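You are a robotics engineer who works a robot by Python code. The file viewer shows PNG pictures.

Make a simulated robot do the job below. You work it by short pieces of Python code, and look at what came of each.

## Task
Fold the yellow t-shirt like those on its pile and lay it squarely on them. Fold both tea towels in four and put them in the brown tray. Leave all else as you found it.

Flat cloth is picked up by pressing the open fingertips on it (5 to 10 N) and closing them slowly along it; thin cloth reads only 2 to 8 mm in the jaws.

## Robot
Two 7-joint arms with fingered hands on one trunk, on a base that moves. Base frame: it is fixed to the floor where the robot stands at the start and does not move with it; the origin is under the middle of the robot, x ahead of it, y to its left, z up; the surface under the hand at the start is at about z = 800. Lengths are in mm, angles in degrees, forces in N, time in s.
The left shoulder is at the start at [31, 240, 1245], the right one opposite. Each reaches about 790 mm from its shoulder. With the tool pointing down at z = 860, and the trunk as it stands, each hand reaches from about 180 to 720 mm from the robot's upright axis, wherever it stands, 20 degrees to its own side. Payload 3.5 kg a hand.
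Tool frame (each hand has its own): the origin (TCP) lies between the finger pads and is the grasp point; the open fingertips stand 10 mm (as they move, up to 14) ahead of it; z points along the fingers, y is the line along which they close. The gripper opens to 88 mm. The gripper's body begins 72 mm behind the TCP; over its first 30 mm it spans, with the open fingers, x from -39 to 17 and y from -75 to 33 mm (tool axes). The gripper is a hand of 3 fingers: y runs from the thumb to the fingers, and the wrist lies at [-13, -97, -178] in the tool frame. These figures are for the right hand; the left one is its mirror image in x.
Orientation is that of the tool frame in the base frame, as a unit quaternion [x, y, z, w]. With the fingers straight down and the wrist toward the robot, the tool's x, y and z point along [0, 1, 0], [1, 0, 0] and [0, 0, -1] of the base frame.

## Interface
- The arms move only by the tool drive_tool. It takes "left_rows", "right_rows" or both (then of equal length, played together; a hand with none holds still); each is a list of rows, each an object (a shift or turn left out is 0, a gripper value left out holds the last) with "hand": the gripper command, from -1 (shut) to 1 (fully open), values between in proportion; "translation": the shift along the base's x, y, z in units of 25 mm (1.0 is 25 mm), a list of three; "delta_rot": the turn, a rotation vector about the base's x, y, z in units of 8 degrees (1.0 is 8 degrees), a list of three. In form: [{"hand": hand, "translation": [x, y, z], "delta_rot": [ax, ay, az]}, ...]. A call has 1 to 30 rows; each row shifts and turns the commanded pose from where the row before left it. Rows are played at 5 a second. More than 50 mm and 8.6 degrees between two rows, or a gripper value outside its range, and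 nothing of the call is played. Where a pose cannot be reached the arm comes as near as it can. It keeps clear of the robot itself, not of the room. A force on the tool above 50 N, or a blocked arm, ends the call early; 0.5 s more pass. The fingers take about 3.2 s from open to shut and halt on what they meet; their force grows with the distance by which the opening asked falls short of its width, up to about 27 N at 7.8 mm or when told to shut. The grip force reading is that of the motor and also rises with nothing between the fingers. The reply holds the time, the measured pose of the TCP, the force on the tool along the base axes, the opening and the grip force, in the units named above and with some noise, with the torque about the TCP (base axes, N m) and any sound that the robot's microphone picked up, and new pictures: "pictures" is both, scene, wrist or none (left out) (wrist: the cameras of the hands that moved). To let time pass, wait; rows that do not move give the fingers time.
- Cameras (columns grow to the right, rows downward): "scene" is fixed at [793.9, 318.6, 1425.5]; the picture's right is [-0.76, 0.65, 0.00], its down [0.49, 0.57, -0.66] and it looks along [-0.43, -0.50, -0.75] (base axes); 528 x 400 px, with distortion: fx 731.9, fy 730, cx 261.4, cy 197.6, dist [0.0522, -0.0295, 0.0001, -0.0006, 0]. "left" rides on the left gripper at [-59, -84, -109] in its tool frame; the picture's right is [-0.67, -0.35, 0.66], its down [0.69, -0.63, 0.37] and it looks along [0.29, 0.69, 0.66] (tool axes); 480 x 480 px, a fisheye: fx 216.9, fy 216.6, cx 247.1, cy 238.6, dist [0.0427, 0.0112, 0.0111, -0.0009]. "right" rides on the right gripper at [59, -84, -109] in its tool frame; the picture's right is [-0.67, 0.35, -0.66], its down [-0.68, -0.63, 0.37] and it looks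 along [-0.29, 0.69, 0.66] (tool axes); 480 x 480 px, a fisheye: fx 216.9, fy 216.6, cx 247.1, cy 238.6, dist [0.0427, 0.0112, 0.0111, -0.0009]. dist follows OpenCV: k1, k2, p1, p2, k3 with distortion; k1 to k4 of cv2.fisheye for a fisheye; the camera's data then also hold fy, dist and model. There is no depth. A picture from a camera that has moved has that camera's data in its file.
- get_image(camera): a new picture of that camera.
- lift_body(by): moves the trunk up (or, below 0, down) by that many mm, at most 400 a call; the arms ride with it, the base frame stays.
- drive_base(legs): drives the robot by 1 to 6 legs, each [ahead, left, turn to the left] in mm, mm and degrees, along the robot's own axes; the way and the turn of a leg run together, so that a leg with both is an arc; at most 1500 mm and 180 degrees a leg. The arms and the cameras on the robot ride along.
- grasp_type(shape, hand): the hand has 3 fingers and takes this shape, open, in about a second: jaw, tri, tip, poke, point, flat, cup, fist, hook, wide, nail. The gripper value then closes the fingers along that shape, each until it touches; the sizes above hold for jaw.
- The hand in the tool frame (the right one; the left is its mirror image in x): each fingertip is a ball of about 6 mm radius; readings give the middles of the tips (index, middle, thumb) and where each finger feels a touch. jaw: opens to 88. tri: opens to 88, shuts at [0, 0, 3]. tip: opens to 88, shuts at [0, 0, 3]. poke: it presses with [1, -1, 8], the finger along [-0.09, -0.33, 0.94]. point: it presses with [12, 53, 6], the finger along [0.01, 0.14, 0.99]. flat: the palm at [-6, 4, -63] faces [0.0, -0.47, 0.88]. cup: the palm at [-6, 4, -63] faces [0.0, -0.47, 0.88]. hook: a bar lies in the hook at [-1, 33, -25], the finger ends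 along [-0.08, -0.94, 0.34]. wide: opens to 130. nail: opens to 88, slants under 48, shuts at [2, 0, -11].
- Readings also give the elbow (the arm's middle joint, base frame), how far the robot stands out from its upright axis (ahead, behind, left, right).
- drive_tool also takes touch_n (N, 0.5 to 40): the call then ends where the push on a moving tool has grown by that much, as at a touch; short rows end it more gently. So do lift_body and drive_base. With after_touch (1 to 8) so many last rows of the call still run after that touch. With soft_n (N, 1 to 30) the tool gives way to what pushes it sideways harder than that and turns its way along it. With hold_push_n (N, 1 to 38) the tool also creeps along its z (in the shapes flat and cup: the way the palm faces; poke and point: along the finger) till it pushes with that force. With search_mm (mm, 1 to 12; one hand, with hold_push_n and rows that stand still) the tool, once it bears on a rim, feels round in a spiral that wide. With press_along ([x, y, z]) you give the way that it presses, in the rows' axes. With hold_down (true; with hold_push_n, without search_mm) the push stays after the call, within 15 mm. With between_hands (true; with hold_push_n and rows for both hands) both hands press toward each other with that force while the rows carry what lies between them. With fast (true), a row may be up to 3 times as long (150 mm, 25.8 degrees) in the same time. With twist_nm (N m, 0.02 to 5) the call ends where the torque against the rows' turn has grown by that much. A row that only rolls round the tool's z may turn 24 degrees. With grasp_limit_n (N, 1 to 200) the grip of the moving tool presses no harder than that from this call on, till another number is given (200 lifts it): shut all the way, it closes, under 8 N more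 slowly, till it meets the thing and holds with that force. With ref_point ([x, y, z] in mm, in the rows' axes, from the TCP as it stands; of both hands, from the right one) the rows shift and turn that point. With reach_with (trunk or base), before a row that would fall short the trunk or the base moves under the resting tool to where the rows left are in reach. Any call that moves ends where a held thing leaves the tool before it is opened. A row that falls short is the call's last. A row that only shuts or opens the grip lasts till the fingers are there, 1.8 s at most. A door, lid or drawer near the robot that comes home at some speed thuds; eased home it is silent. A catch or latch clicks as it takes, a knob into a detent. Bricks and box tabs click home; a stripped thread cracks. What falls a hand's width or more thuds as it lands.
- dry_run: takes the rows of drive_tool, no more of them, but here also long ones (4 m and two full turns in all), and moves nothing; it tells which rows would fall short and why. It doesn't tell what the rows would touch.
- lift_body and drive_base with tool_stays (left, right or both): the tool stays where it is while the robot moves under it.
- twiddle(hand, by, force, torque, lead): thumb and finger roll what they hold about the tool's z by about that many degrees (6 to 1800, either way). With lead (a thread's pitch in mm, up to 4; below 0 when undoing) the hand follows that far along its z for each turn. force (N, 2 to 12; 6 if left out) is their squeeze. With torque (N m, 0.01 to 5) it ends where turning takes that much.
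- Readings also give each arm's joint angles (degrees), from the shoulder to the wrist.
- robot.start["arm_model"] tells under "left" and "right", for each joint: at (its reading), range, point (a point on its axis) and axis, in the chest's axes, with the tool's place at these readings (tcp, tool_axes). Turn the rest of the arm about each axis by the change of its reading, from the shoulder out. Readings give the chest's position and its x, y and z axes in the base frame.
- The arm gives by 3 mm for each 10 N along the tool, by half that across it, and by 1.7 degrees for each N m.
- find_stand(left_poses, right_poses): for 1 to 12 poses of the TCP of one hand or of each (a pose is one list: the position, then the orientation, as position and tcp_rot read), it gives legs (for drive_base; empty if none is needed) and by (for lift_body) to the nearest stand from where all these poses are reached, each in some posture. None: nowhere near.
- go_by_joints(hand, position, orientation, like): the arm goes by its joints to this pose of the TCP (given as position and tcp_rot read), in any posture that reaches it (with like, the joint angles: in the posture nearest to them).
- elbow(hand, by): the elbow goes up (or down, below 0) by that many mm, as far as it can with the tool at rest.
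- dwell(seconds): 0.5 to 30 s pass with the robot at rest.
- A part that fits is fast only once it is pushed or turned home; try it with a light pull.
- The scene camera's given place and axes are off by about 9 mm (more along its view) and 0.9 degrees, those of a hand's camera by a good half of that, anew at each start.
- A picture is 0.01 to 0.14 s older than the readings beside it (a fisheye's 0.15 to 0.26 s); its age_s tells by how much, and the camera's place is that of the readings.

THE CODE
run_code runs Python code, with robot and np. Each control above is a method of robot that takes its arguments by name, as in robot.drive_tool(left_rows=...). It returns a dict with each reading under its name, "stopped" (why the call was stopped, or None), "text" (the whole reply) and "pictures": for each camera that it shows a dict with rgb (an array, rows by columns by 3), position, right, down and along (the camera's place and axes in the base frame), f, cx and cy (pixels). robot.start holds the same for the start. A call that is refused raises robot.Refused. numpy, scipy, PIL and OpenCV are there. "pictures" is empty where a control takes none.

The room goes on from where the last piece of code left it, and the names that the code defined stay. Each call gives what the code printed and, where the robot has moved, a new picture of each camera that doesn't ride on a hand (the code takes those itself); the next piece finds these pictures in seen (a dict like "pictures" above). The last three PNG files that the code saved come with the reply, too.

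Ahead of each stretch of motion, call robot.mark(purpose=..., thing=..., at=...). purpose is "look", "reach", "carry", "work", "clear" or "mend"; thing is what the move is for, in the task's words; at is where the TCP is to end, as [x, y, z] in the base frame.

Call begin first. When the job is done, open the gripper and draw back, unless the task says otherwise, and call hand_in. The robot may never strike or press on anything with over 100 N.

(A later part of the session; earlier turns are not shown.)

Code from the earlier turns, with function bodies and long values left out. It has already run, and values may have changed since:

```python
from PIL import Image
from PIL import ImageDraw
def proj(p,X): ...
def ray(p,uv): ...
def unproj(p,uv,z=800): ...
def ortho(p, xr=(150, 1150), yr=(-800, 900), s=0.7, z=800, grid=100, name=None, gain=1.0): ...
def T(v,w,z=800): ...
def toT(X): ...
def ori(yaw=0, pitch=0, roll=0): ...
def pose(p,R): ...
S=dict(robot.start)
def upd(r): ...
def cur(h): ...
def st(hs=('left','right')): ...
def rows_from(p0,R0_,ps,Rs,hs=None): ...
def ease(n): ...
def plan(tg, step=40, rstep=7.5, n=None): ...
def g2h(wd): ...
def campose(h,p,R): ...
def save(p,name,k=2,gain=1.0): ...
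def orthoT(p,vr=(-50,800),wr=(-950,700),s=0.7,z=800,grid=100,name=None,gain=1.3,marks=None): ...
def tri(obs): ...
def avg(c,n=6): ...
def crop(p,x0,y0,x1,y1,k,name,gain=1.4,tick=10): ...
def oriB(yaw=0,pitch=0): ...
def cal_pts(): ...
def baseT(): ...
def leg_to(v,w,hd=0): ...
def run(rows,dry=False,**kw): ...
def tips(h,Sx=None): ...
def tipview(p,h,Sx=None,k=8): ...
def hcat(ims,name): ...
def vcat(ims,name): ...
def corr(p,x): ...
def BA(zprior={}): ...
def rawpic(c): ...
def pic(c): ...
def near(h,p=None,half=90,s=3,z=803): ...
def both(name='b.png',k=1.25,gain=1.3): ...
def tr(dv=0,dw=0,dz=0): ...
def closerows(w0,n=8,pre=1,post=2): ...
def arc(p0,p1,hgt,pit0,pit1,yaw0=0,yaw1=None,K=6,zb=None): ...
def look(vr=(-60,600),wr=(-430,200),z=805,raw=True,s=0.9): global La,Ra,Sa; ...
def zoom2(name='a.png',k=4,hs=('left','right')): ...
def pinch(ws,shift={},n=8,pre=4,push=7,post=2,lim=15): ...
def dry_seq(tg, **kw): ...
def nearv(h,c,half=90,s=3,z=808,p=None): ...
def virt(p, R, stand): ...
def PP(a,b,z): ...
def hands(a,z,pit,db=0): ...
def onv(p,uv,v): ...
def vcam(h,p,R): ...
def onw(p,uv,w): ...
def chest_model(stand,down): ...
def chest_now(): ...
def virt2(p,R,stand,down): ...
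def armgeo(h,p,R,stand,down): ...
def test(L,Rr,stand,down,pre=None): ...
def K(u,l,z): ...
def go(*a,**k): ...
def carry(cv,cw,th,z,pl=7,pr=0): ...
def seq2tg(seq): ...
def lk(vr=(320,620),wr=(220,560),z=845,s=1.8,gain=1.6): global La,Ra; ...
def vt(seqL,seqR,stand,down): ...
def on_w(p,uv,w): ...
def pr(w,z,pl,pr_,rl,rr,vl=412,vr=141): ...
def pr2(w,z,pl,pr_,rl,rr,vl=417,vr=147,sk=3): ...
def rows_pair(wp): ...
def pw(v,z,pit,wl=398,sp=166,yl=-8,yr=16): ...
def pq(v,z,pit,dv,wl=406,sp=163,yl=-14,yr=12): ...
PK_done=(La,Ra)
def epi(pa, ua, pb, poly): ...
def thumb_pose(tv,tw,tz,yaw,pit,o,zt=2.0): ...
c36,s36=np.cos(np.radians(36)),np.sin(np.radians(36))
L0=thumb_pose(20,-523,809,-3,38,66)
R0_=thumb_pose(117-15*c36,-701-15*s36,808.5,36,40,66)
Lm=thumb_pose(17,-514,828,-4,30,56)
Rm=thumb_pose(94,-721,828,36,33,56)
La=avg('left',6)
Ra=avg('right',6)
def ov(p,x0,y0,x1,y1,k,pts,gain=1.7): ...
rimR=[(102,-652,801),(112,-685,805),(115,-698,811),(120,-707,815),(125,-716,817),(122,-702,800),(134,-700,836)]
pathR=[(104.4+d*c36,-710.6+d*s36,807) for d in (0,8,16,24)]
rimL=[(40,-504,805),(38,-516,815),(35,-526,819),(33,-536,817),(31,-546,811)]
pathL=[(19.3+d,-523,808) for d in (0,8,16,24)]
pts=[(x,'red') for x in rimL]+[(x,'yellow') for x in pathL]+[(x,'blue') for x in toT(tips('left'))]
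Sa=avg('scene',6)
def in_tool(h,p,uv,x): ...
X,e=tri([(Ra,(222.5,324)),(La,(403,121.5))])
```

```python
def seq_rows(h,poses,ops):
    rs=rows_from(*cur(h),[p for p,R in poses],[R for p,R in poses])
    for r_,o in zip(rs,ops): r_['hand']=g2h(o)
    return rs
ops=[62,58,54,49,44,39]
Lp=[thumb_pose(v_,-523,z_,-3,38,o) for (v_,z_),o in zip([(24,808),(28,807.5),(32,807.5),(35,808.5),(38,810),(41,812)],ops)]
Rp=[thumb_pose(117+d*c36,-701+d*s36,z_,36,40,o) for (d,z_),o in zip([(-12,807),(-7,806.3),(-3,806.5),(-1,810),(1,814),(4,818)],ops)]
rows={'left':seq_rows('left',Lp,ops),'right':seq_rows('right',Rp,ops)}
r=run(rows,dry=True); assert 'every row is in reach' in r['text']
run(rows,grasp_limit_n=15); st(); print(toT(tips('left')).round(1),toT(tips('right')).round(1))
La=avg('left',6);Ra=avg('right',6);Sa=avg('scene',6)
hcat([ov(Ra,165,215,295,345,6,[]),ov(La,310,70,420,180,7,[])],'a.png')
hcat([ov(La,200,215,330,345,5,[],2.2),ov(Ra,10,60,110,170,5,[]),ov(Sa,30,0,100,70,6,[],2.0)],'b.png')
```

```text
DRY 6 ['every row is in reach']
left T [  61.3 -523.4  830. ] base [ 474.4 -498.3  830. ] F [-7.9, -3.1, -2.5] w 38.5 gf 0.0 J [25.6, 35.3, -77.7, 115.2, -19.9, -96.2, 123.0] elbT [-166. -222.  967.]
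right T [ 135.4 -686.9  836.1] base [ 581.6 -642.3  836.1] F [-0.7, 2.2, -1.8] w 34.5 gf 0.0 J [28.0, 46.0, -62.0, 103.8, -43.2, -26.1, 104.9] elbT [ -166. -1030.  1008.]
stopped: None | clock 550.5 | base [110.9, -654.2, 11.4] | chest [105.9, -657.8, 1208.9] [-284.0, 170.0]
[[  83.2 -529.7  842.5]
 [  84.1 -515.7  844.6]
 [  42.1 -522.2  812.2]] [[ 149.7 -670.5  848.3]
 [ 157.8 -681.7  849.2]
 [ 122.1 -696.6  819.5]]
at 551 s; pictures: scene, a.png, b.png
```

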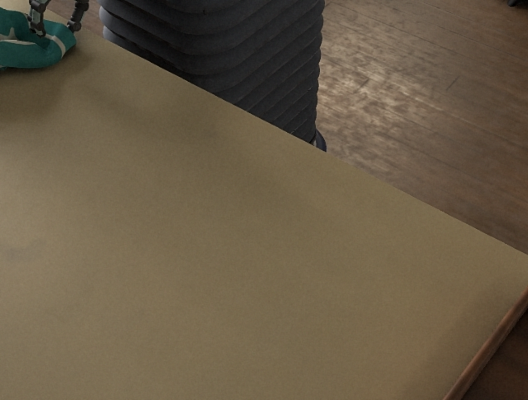

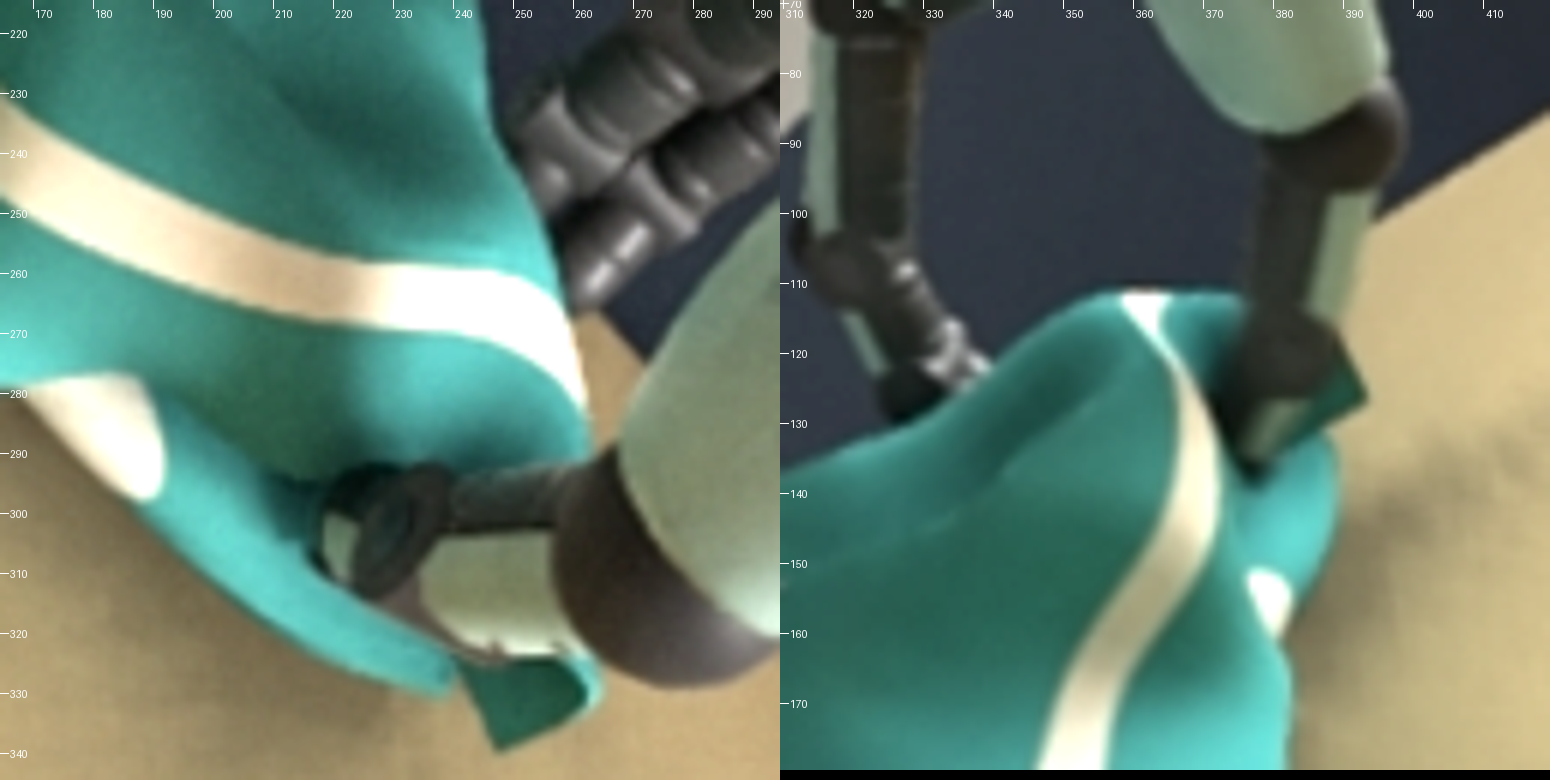

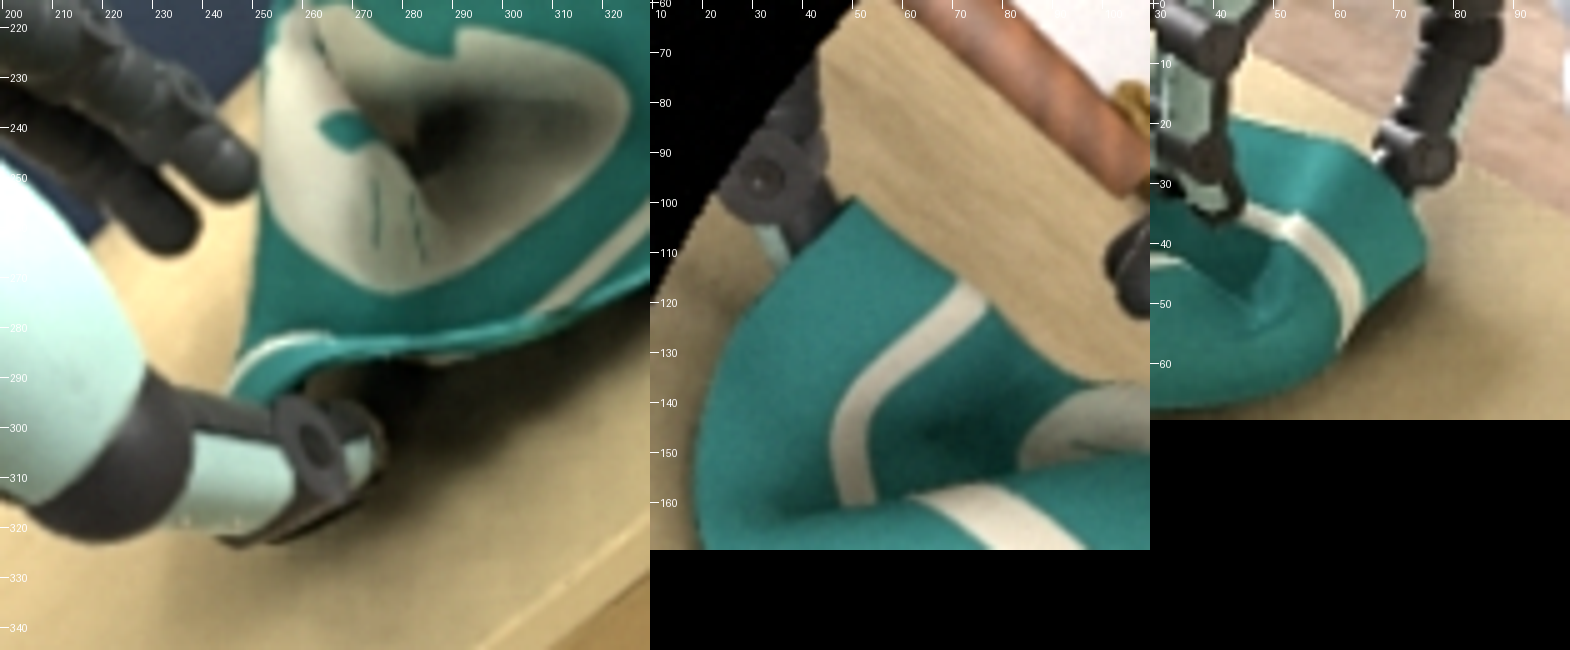

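```python
n=9
pl,Rl=cur('left'); pr_,Rr=cur('right')
Lp=[(pl+(T(64,-523,823)-pl)*min(1,(i+1)/6),Rl) for i in range(n)]
Rp=[(pr_+Rr.apply([0,0,3.0])*min(1,(i+1)/4),Rr) for i in range(n)]
rows={'left':seq_rows('left',Lp,[38.5*(1-(i+1)/n) for i in range(n)])+[{},{}],'right':seq_rows('right',Rp,[34.5*(1-(i+1)/n) for i in range(n)])+[{},{}]}
run(rows,grasp_limit_n=15); st(); print(S['left_fingertips'],S['right_fingertips'])
La=avg('left',6);Ra=avg('right',6);Sa=avg('scene',6)
hcat([ov(Ra,165,215,295,345,6,[]),ov(La,310,70,420,180,7,[])],'a.png')
hcat([ov(La,200,215,330,345,5,[],2.2),ov(Ra,10,60,110,170,5,[]),ov(Sa,30,0,100,70,6,[],2.0)],'b.png')
```

```text
left T [  63.8 -523.   822.3] base [ 476.8 -497.4  822.3] F [-4.7, -3.6, -1.5] w 2.7 gf 15.1 J [25.7, 35.0, -77.8, 113.4, -20.7, -95.1, 123.7] elbT [-165. -223.  966.]
right T [ 137.2 -685.8  834.3] base [ 583.1 -640.8  834.3] F [-0.3, 2.6, 1.2] w 5.0 gf 15.0 J [28.1, 45.5, -61.8, 103.1, -43.6, -25.8, 104.9] elbT [ -165. -1028.  1006.]
stopped: None | clock 553.9 | base [110.9, -654.2, 11.4] | chest [105.8, -657.9, 1208.9] [-284.0, 170.0]
[[-4.6, 3.6, 2.9], [9.1, 5.9, 1.9], [1.2, -4.0, 0.9]] [[7.7, 6.4, 2.3], [-9.9, 4.5, 2.4], [0.6, -3.4, -0.1]]
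at 554 s; pictures: scene, a.png, b.png
```

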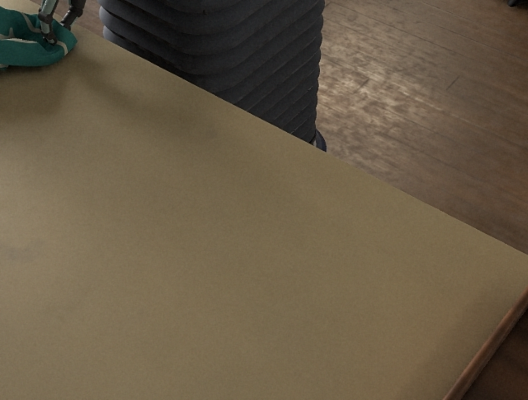

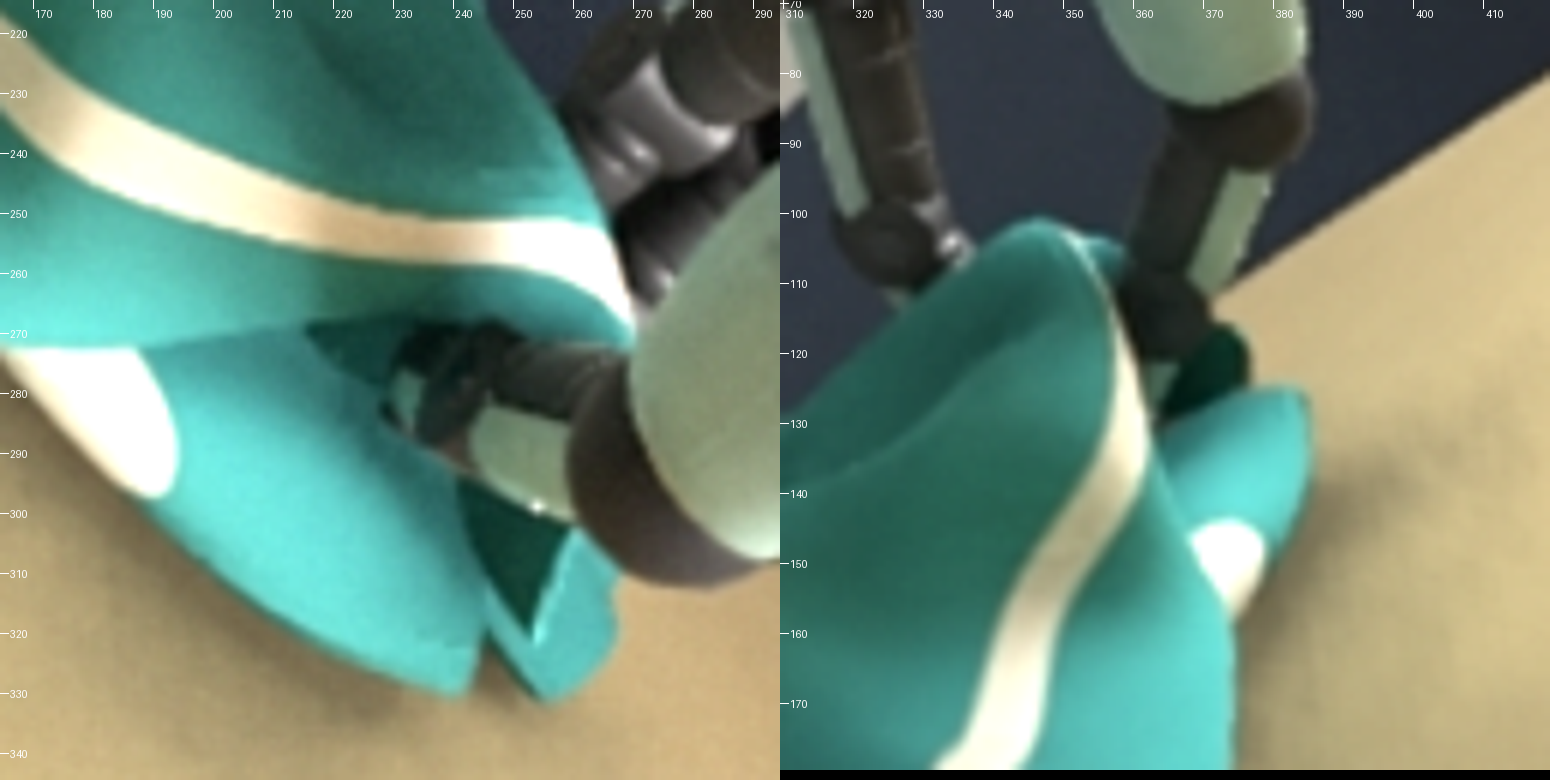

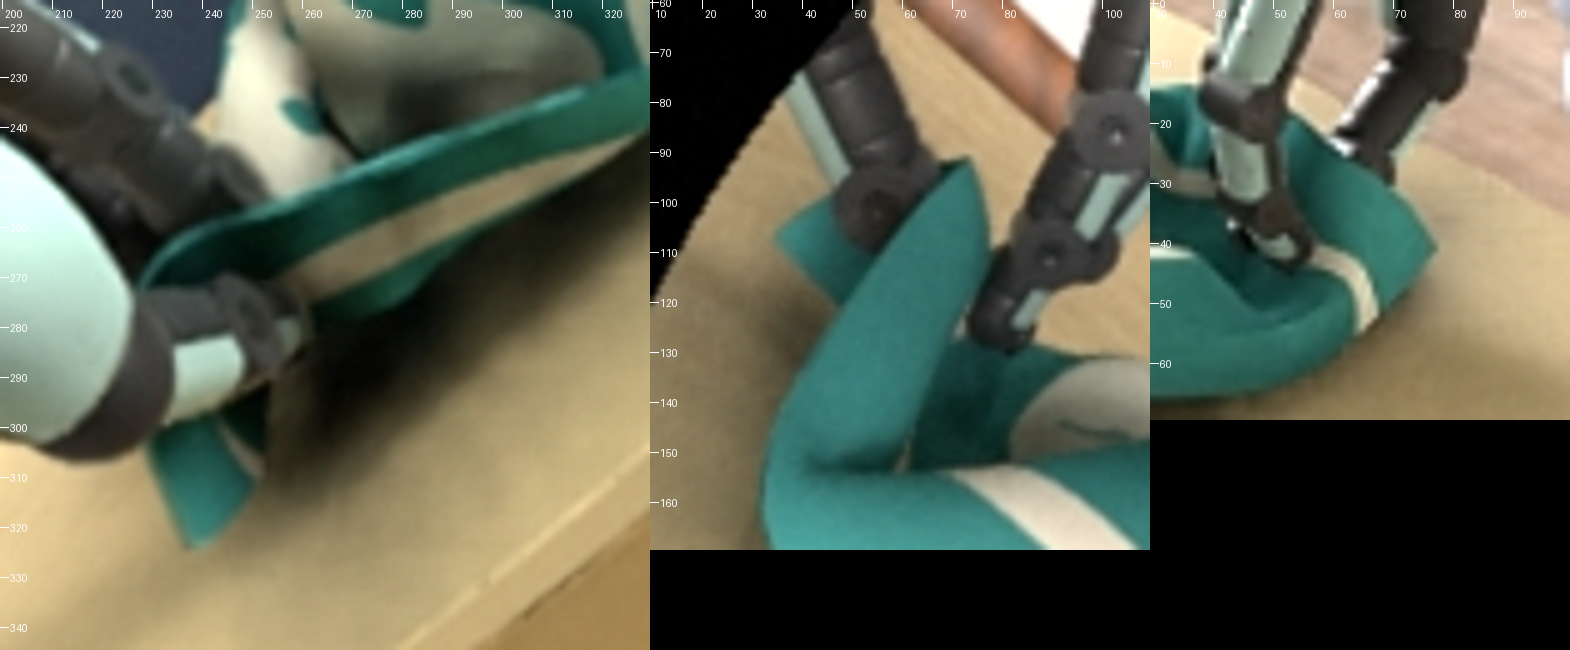

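```python
robot.mark(purpose='work',thing='teal tea towel',at=[float(a) for a in T(150,-490,1240)])
go({'left':[(T(70,-518,850),ori(-1,36)),(T(92,-505,915),ori(3,32)),(T(120,-495,1000),ori(6,28))],
    'right':[(T(143,-686,862),ori(35,38)),(T(166,-688,922),ori(33,34)),(T(197,-688,1000),ori(30,28))]},step=20)
st()
both(k=1.5,gain=1.5)
```

```text
DRY 10 ['every row is in reach']
left T [ 119.7 -495.8  999.9] base [ 525.6 -458.9  999.9] F [-5.2, -2.9, -4.4] w 0.8 gf 14.9 J [32.0, 27.6, -44.2, 133.6, 24.8, -123.9, 101.4] elbT [-120. -259.  974.]
right T [ 197.5 -687.5 1000.2] base [ 642.4 -629.7 1000.2] F [-0.9, 1.5, -0.5] w 5.1 gf 15.1 J [66.8, 59.2, -74.0, 117.4, 24.5, -49.2, 89.8] elbT [  -60. -1040.  1169.]
stopped: None | clock 556.7 | base [110.9, -654.2, 11.4] | chest [106.4, -657.9, 1209.5] [-284.0, 170.0]
at 557 s; pictures: scene, b.png
```

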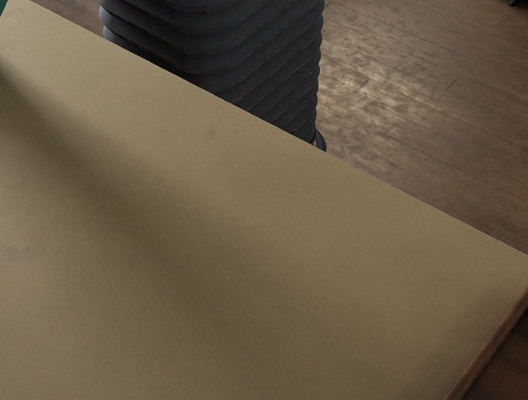

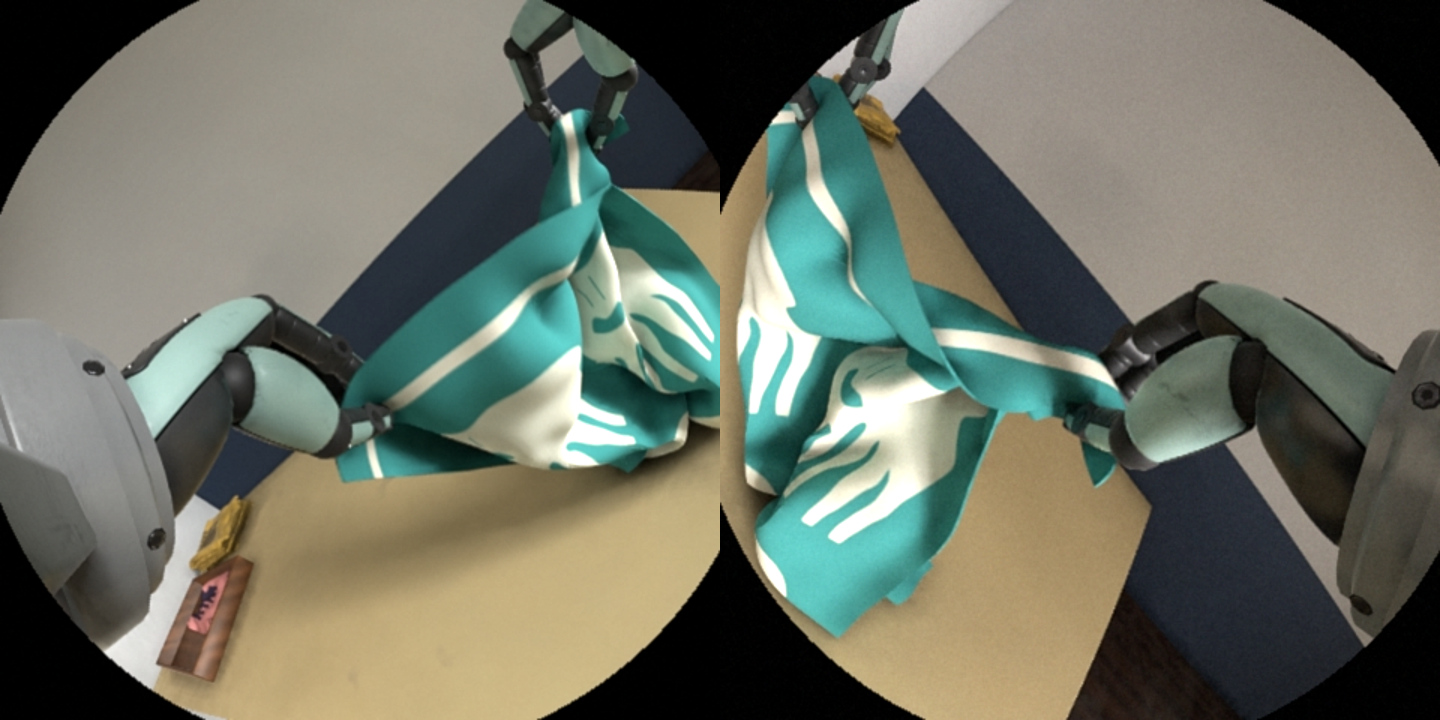

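```python
La=avg('left',8);Ra=avg('right',8)
ov(La,300,40,480,300,4,[],1.6).save('a.png')
ov(Ra,60,150,300,430,4,[],1.6).save('c.png')
for a,b in [((407,124),(160,257)),((401,137),(140,228)),((382,181),(85,168))]: print(tri([(La,a),(Ra,b)]))
```

```text
(array([ 155.02088646, -657.0575142 ,  988.13940423]), [1.0, 1.0])
(array([ 146.43011234, -641.3461188 ,  990.06930284]), [1.0, 1.0])
(array([ 124.53500653, -602.77532138,  989.29337575]), [2.7, 2.7])
at 558 s; pictures: a.png, c.png
```

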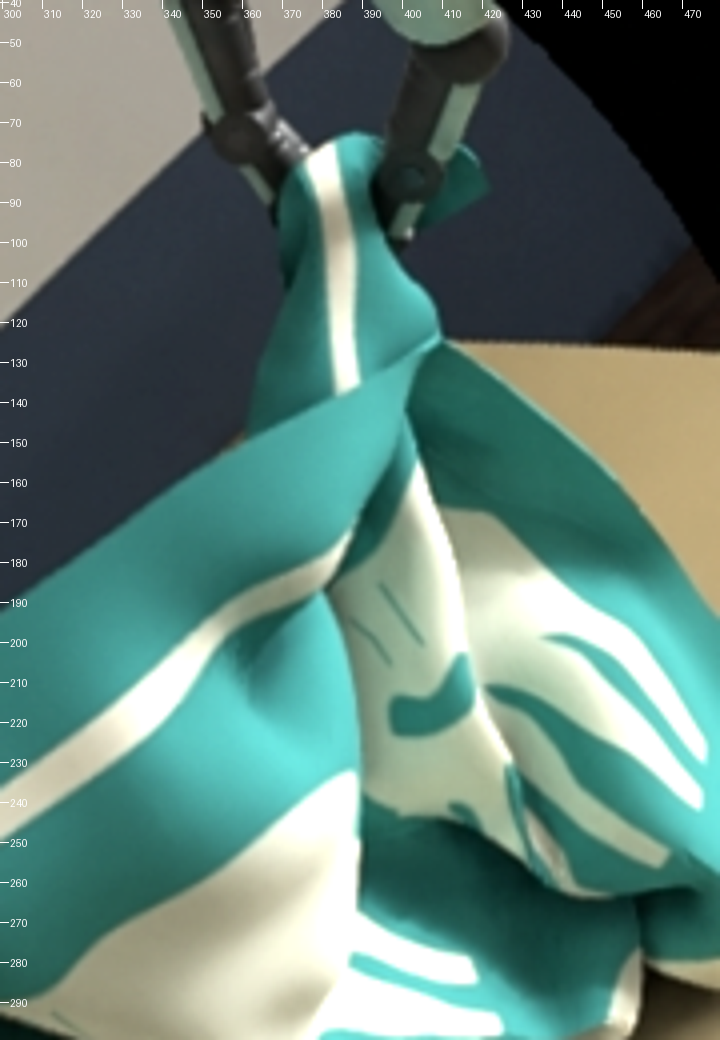

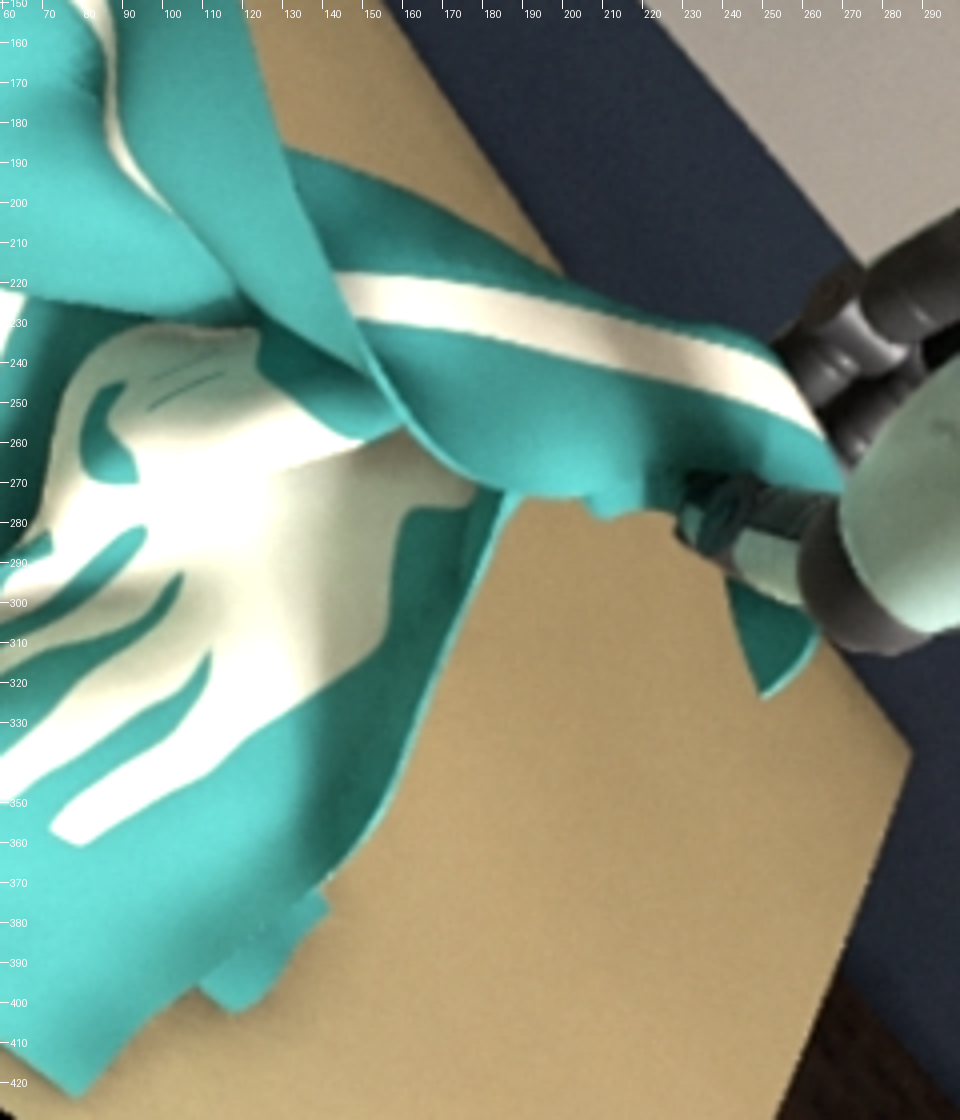

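```python
def pp(s,z,pl,pr_,c0=(88,-404),phi=25,sp=228,dz=-18,yl=-4,yr=6,lat=0,sk=0):
    d=np.array([np.cos(np.radians(phi)),np.sin(np.radians(phi))]);nn=np.array([-d[1],d[0]])
    c=np.array(c0)+d*s+nn*lat; l=c+nn*sp/2+d*sk; r=c-nn*sp/2-d*sk
    return (T(l[0],l[1],z),ori(phi+yl,pl)),(T(r[0],r[1],z+dz),ori(phi+yr,pr_))
print(np.round(robot.start['arm_model']['left']['range']))
for stand in [(-327,-598,25),(-345,-606,25),(-365,-615,25)]:
  for pit in (20,35):
    seq=[pp(0,1240,pit,pit),pp(0,1222,pit,pit),pp(150,1150,pit+3,pit+3),pp(290,990,38,38),pp(200,940,35,30),pp(95,825,38,10,dz=-10)]
    print(stand,pit); vt([a for a,b in seq],[b for a,b in seq],stand,40)
print('lift in place')
dry_seq({'left':[(T(150,-480,1120),ori(10,26)),(T(165,-470,1240),ori(15,26))],'right':[(T(235,-685,1110),ori(30,26)),(T(255,-680,1222),ori(30,26))]})
```

```text
[[ -66.  170.]
 [ -23.  147.]
 [-147.  147.]
 [   2.  144.]
 [-164.  164.]
 [-164.  164.]
 [-172.  172.]]
(-327, -598, 25) 20
  left [331, 322, 426, 546, 478, 452]
  right [321, 313, 423, 551, 487, 460]
['every row is in reach']
(-327, -598, 25) 35
  left [285, 277, 394, 546, 478, 452]
  right [276, 270, 393, 551, 487, 460]
['every row is in reach']
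(-345, -606, 25) 20
  left [347, 338, 445, 565, 496, 466]
  right [337, 330, 442, 569, 505, 476]
['every row is in reach']
(-345, -606, 25) 35
  left [301, 294, 413, 565, 496, 466]
  right [293, 287, 412, 569, 505, 476]
['every row is in reach']
(-365, -615, 25) 20
  left [365, 357, 466, 586, 517, 483]
  right [356, 349, 463, 590, 525, 495]
['every row is in reach']
(-365, -615, 25) 35
  left [320, 313, 434, 586, 517, 483]
  right [312, 306, 433, 590, 525, 495]
['every row is in reach']
lift in place
['every row is in reach']
at 558 s; pictures: scene
```

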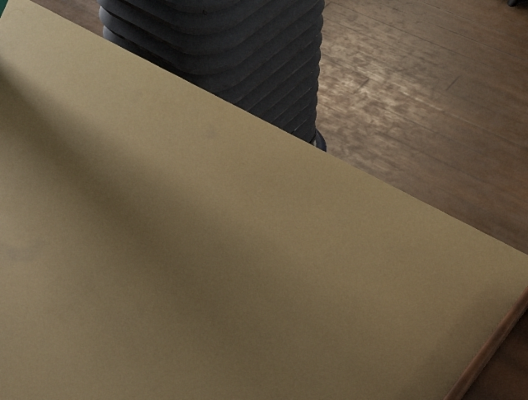

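```python
l,r_=pp(0,1245,22,22,sp=222)
robot.mark(purpose='work',thing='teal tea towel',at=[float(a) for a in l[0]])
upd(robot.drive_base(legs=[leg_to(-340,-604,25)],tool_stays='both')); print(baseT()); st()
go({'left':[(T(105,-470,1100),ori(10,26)),(T(70,-385,1205),ori(16,23)),l],'right':[(T(188,-665,1092),ori(30,26)),(T(160,-586,1190),ori(31,23)),r_]},step=26)
upd(robot.dwell(seconds=1.5)); st()
both(k=1.5,gain=1.5)
```

```text
(np.float64(-338.81170075526813), np.float64(-606.6480704917165), np.float64(24.499999999999996))
left T [ 120.7 -497.  1000.1] base [ 526.8 -459.9 1000.1] F [-3.2, -3.9, -1.7] w 0.8 gf 14.9 J [53.4, 13.4, -58.7, 110.5, 24.7, -101.0, 93.6] elbT [-185. -265. 1023.]
right T [ 197.1 -690.3  999.2] base [ 642.6 -632.5  999.2] F [-1.9, 2.4, 2.1] w 5.1 gf 14.8 J [43.3, 94.3, -64.3, 136.6, 11.6, -55.9, 114.8] elbT [   -9. -1037.  1234.]
stopped: None | clock 562.0 | base [101.2, -664.9, 36.8] | chest [96.3, -668.3, 1208.9] [-285.0, 170.0]
DRY 14 ['every row is in reach']
left T [  40.9 -302.4 1245.4] base [ 407.4 -286.7 1245.4] F [-1.6, -2.0, -2.8] w 0.8 gf 14.7 J [79.8, 49.0, -31.3, 126.0, 98.9, -137.9, 117.0] elbT [-211. -126. 1221.]
right T [ 134.3 -503.4 1226.9] base [ 541.4 -463.2 1226.9] F [-0.8, 1.1, 0.5] w 3.0 gf 14.6 J [98.5, 65.0, -60.2, 128.0, 89.1, -103.7, 112.4] elbT [  86. -867. 1315.]
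stopped: None | clock 566.8 | base [101.2, -664.9, 36.8] | chest [96.2, -666.3, 1208.2] [-285.0, 170.0]
at 567 s; pictures: scene, b.png
```

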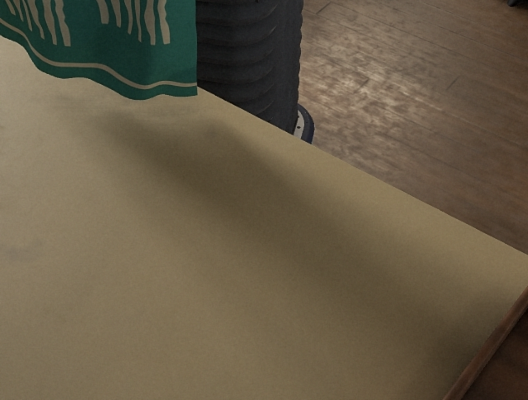

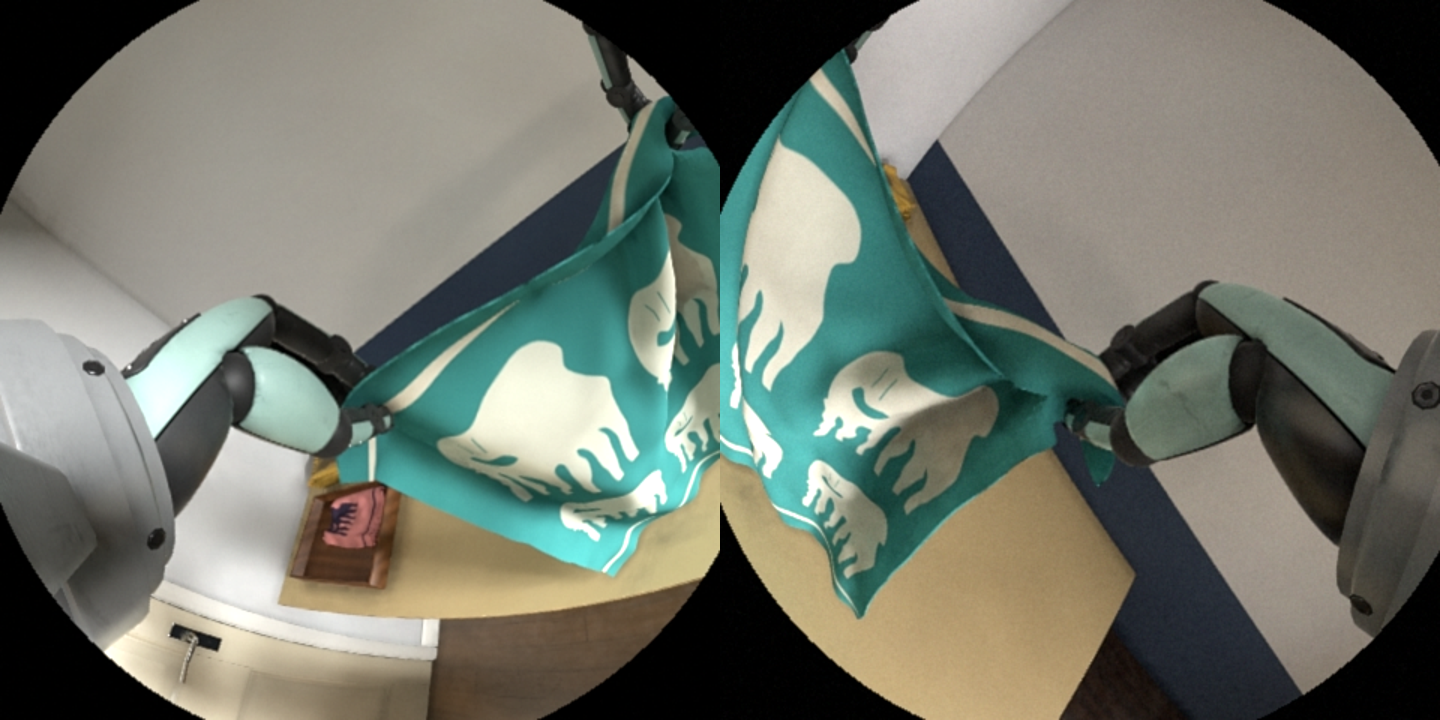

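```python
La=avg('left',6);Ra=avg('right',6);Sa=avg('scene',6)
ov(La,340,40,480,400,3,[],1.5).save('a.png')
ov(Ra,0,20,290,430,3,[],1.8).save('c.png')
ov(Sa,0,0,230,150,5,[],1.8).save('b.png')
print(tri([(La,(409,384)),(Sa,(197,96))]))
print(toT(La['position']),toT(Ra['position']))
```

```text
(array([  29.60519309, -295.73277426,  809.77716072]), [1.1, 1.1])
[ -54.05801713 -402.6952384  1317.06918504] [  10.19877236 -513.02916855 1293.86440389]
at 569 s; pictures: a.png, c.png, b.png
```

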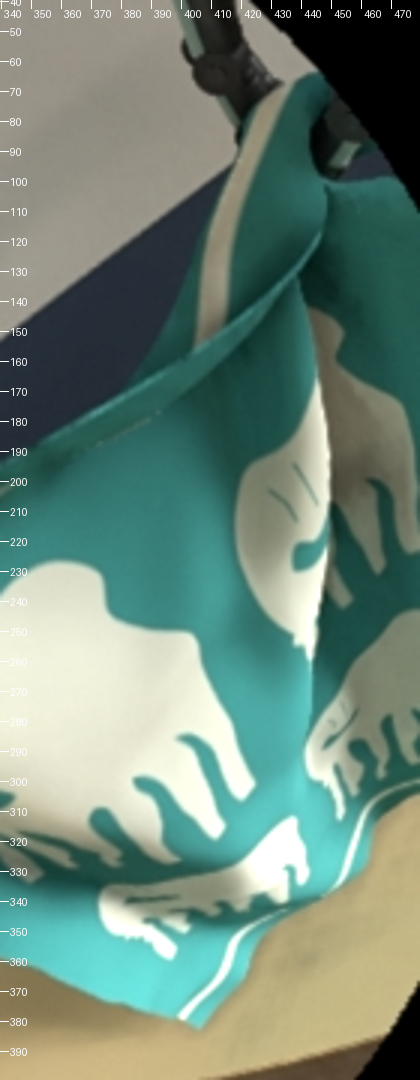

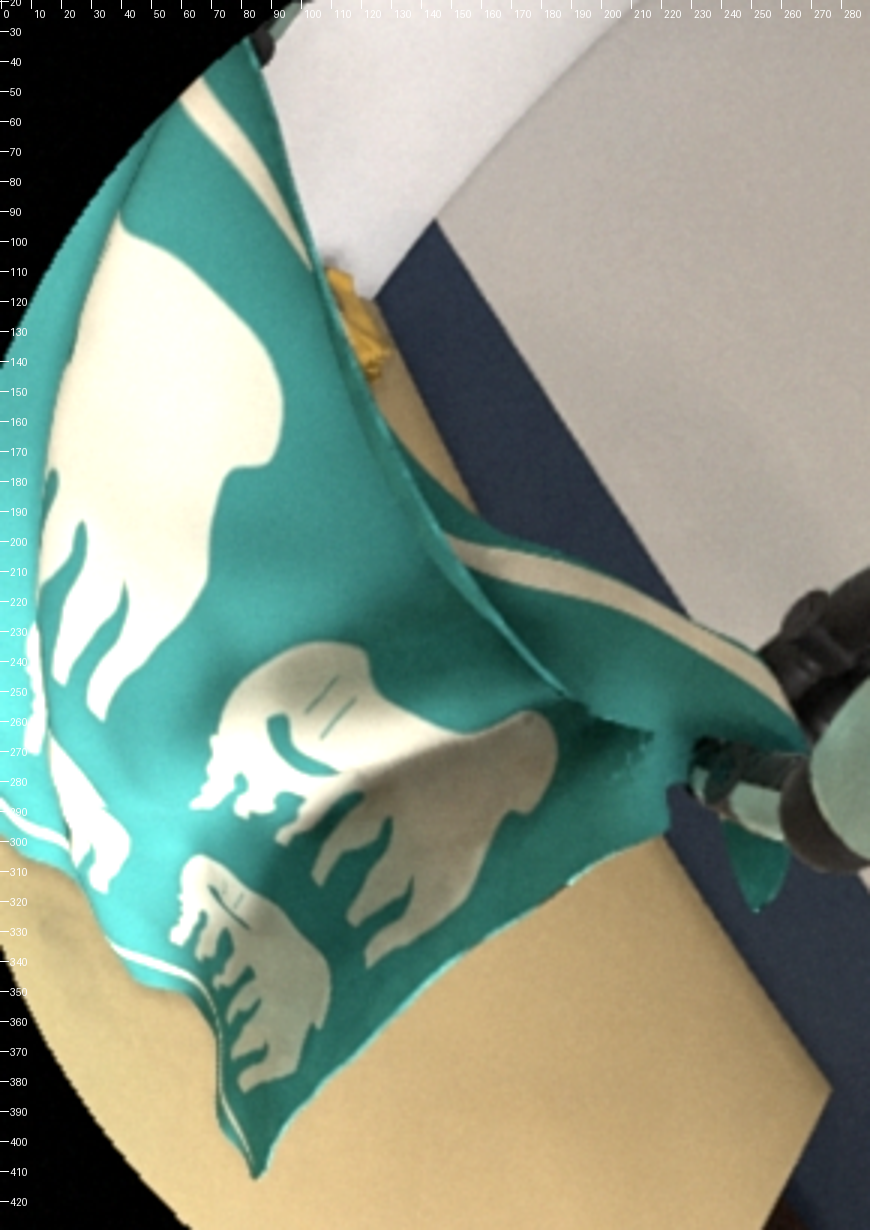

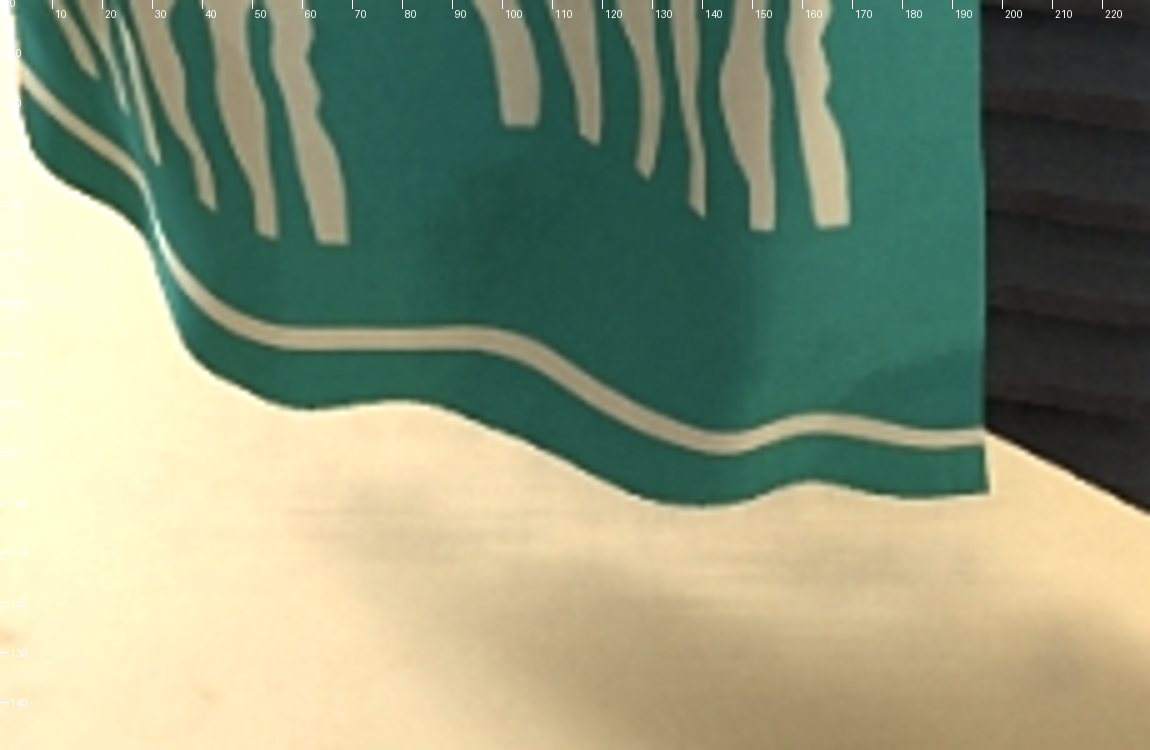

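```python
print(tri([(Ra,(85,412)),(Sa,(6,30))]))
hemS=[(197,98),(180,99),(161,96),(140,101),(125,98),(100,86),(80,80),(60,81),(40,73),(30,52),(22,41),(12,37),(6,30)]
hemL=[(405,382),(413,371),(421,360),(425,350),(432,344),(445,339),(455,333),(462,323),(465,313),(472,305),(479,303)]
hemR=[(0,299),(8,305),(20,309),(28,320),(35,335),(44,347),(55,350),(64,352),(70,362),(72,378),(72,392),(80,404),(85,412)]
def epi2(pa,ua,pb,poly,zr=(780,860)):
    P=np.array(poly,float);best=None
    for i in range(len(P)-1):
        for t in np.linspace(0,1,15):
            ub=P[i]*(1-t)+P[i+1]*t; X,e=tri([(pa,ua),(pb,tuple(ub))])
            if zr[0]<X[2]<zr[1] and (best is None or e[0]<best[1]): best=(X,e[0],ub)
    return best
for u in hemS:
    a=epi2(Sa,u,La,hemL); b=epi2(Sa,u,Ra,hemR)
    print(u, a and (a[0].round(0),a[1]), b and (b[0].round(0),b[1]))
P=np.array([toT(x) for x in unproj(Sa,hemS,812)]) if np.array(unproj(Sa,hemS,812)).shape[1]==3 else None
print(P.round(0), np.linalg.norm(np.diff(P,axis=0),axis=1).sum())
print('left corner',in_tool('left',La,(229,322),-30),in_tool('left',La,(229,322),-20),in_tool('left',La,(229,322),20),in_tool('left',La,(229,322),30))
```

```text
(array([ 110.11583012, -556.00040814,  842.11332721]), [0.2, 0.2])
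(197, 98) (array([  36., -291.,  813.]), 0.1) (array([  40., -302.,  806.]), 10.9)
(180, 99) (array([  51., -307.,  813.]), 0.0) (array([  48., -311.,  809.]), 0.5)
(161, 96) (array([  65., -326.,  818.]), 0.3) (array([  62., -329.,  814.]), 0.3)
(140, 101) (array([  86., -342.,  816.]), 0.0) (array([  83., -346.,  811.]), 0.2)
(125, 98) (array([  93., -361.,  816.]), 0.0) (array([  89., -366.,  811.]), 0.3)
(100, 86) (array([  97., -401.,  817.]), 0.3) (array([  95., -405.,  814.]), 0.3)
(80, 80) (array([ 108., -425.,  822.]), 0.2) (array([ 106., -428.,  819.]), 0.2)
(60, 81) (array([ 126., -441.,  824.]), 0.2) (array([ 125., -442.,  823.]), 0.1)
(40, 73) (array([ 132., -471.,  826.]), 0.1) (array([ 130., -474.,  823.]), 0.2)
(30, 52) (array([ 127., -475.,  852.]), 7.1) (array([ 113., -510.,  830.]), 0.0)
(22, 41) None (array([ 109., -527.,  837.]), 0.2)
(12, 37) None (array([ 111., -545.,  836.]), 0.1)
(6, 30) None (array([ 110., -555.,  843.]), 0.2)
[[  35. -292.  812.]
 [  50. -308.  812.]
 [  60. -331.  812.]
 [  83. -345.  812.]
 [  91. -364.  812.]
 [  93. -406.  812.]
 [ 100. -435.  812.]
 [ 117. -454.  812.]
 [ 122. -487.  812.]
 [ 100. -531.  812.]
 [  90. -558.  812.]
 [  93. -576.  812.]
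 [  87. -595.  812.]] 340.5414314176043
left corner [-30.  -66.  -76.5] [-20.  -58.5 -64.4] [ 20.  -28.5 -16.2] [ 30.  -21.   -4.1]
at 569 s; pictures: none, as the robot has not moved
```

```python
l,r_=pp(-8,1239,22,22,sp=226,dz=-34)
robot.mark(purpose='work',thing='teal tea towel',at=[float(a) for a in l[0]])
go({'left':[l],'right':[r_]},n=5)
upd(robot.dwell(seconds=1.0)); st()
La=avg('left',6);Ra=avg('right',6);Sa=avg('scene',6)
ov(Sa,0,0,230,150,5,[],1.5).save('b.png')
hcat([ov(La,300,40,480,420,2,[],1.5),ov(Ra,0,20,290,430,2,[],1.8)],'a.png')
```

```text
DRY 5 ['every row is in reach']
left T [  32.5 -305.1 1238.9] base [ 399.8 -291.2 1238.9] F [0.2, -2.1, -0.2] w 0.8 gf 14.8 J [80.1, 50.4, -32.8, 128.3, 100.1, -138.3, 120.2] elbT [-216. -122. 1225.]
right T [ 129.1 -509.7 1205.7] base [ 537.7 -470.5 1205.7] F [-0.5, -0.7, 1.9] w 3.0 gf 15.2 J [95.9, 65.9, -61.2, 131.8, 85.7, -103.5, 115.1] elbT [  88. -875. 1305.]
stopped: None | clock 571.7 | base [101.2, -664.9, 36.8] | chest [96.1, -666.4, 1208.2] [-285.0, 170.0]
at 572 s; pictures: scene, b.png, a.png
```

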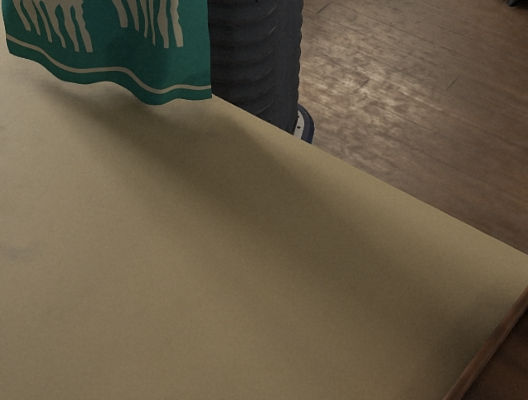

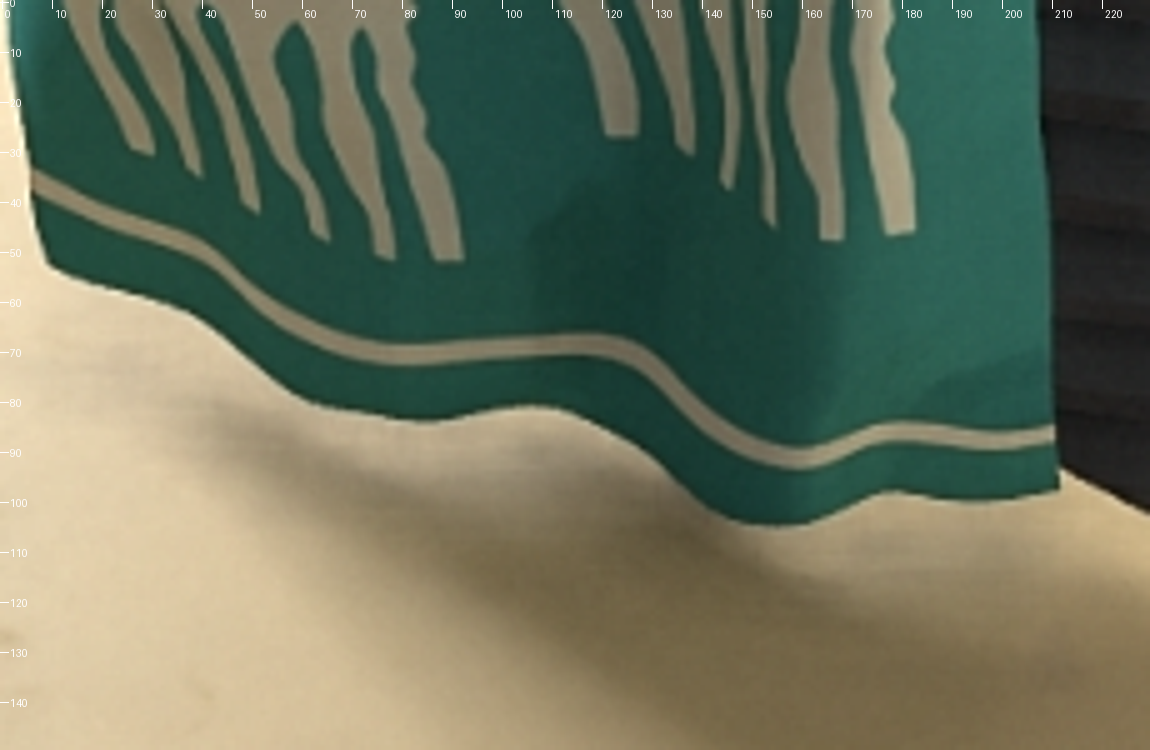

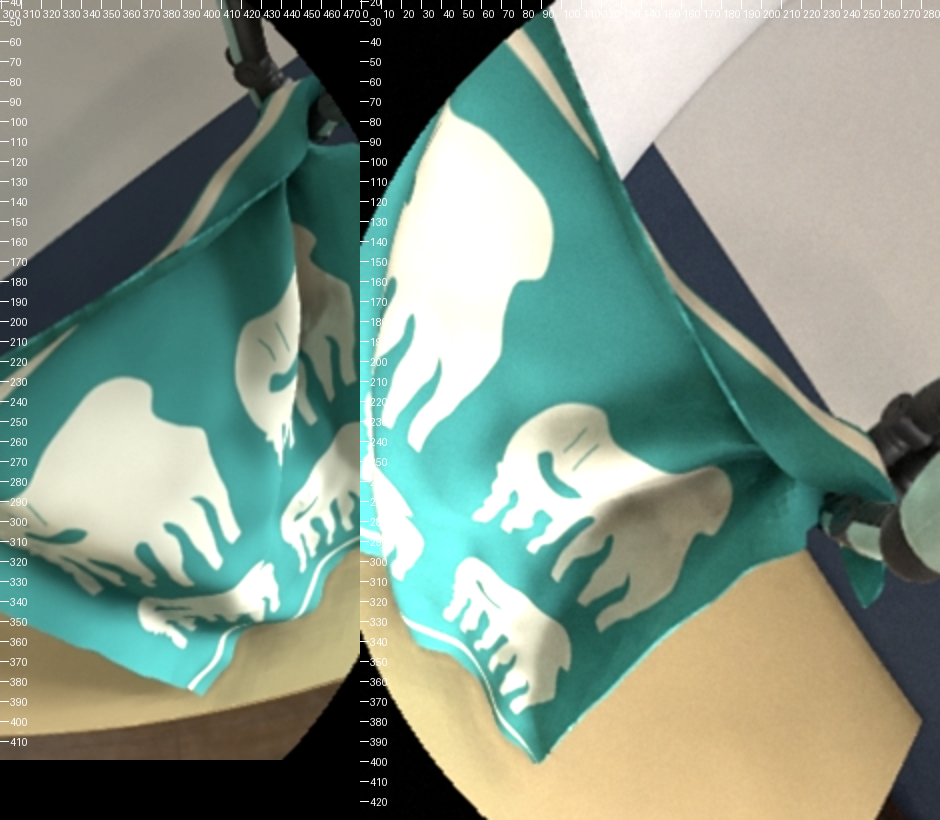

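```python
print(tri([(La,(402,386)),(Sa,(211,97))]), tri([(Ra,(88,400)),(Sa,(9,52))]))
def sweep1(ss,ds,z0=1239,s0=-8):
    wp=[]
    for s_,d_ in zip(ss,ds):
        f=d_/ds[-1]; wp.append(pp(s0+s_,z0-d_,22+16*f,22+14*f,sp=226,dz=-33))
    return wp
ss=[35,78,119,155,187,215,239,260,278,292,301,305]; ds=[10,21,34,52,76,103,131,160,188,213,231,239]
wp=sweep1(ss,ds); rows=rows_pair(wp); r=run(rows,dry=True)
print(toT(wp[-1][0][0]),toT(wp[-1][1][0]))
```

```text
(array([  18.51365121, -283.7281579 ,  806.57788836]), [0.2, 0.2]) (array([ 122.51080729, -544.95687893,  819.02388881]), [0.5, 0.5])
DRY 12 ['every row is in reach']
[ 309.41754917 -176.06959633 1000.        ] [ 404.92927633 -380.8951562   967.        ]
at 572 s; pictures: scene
```

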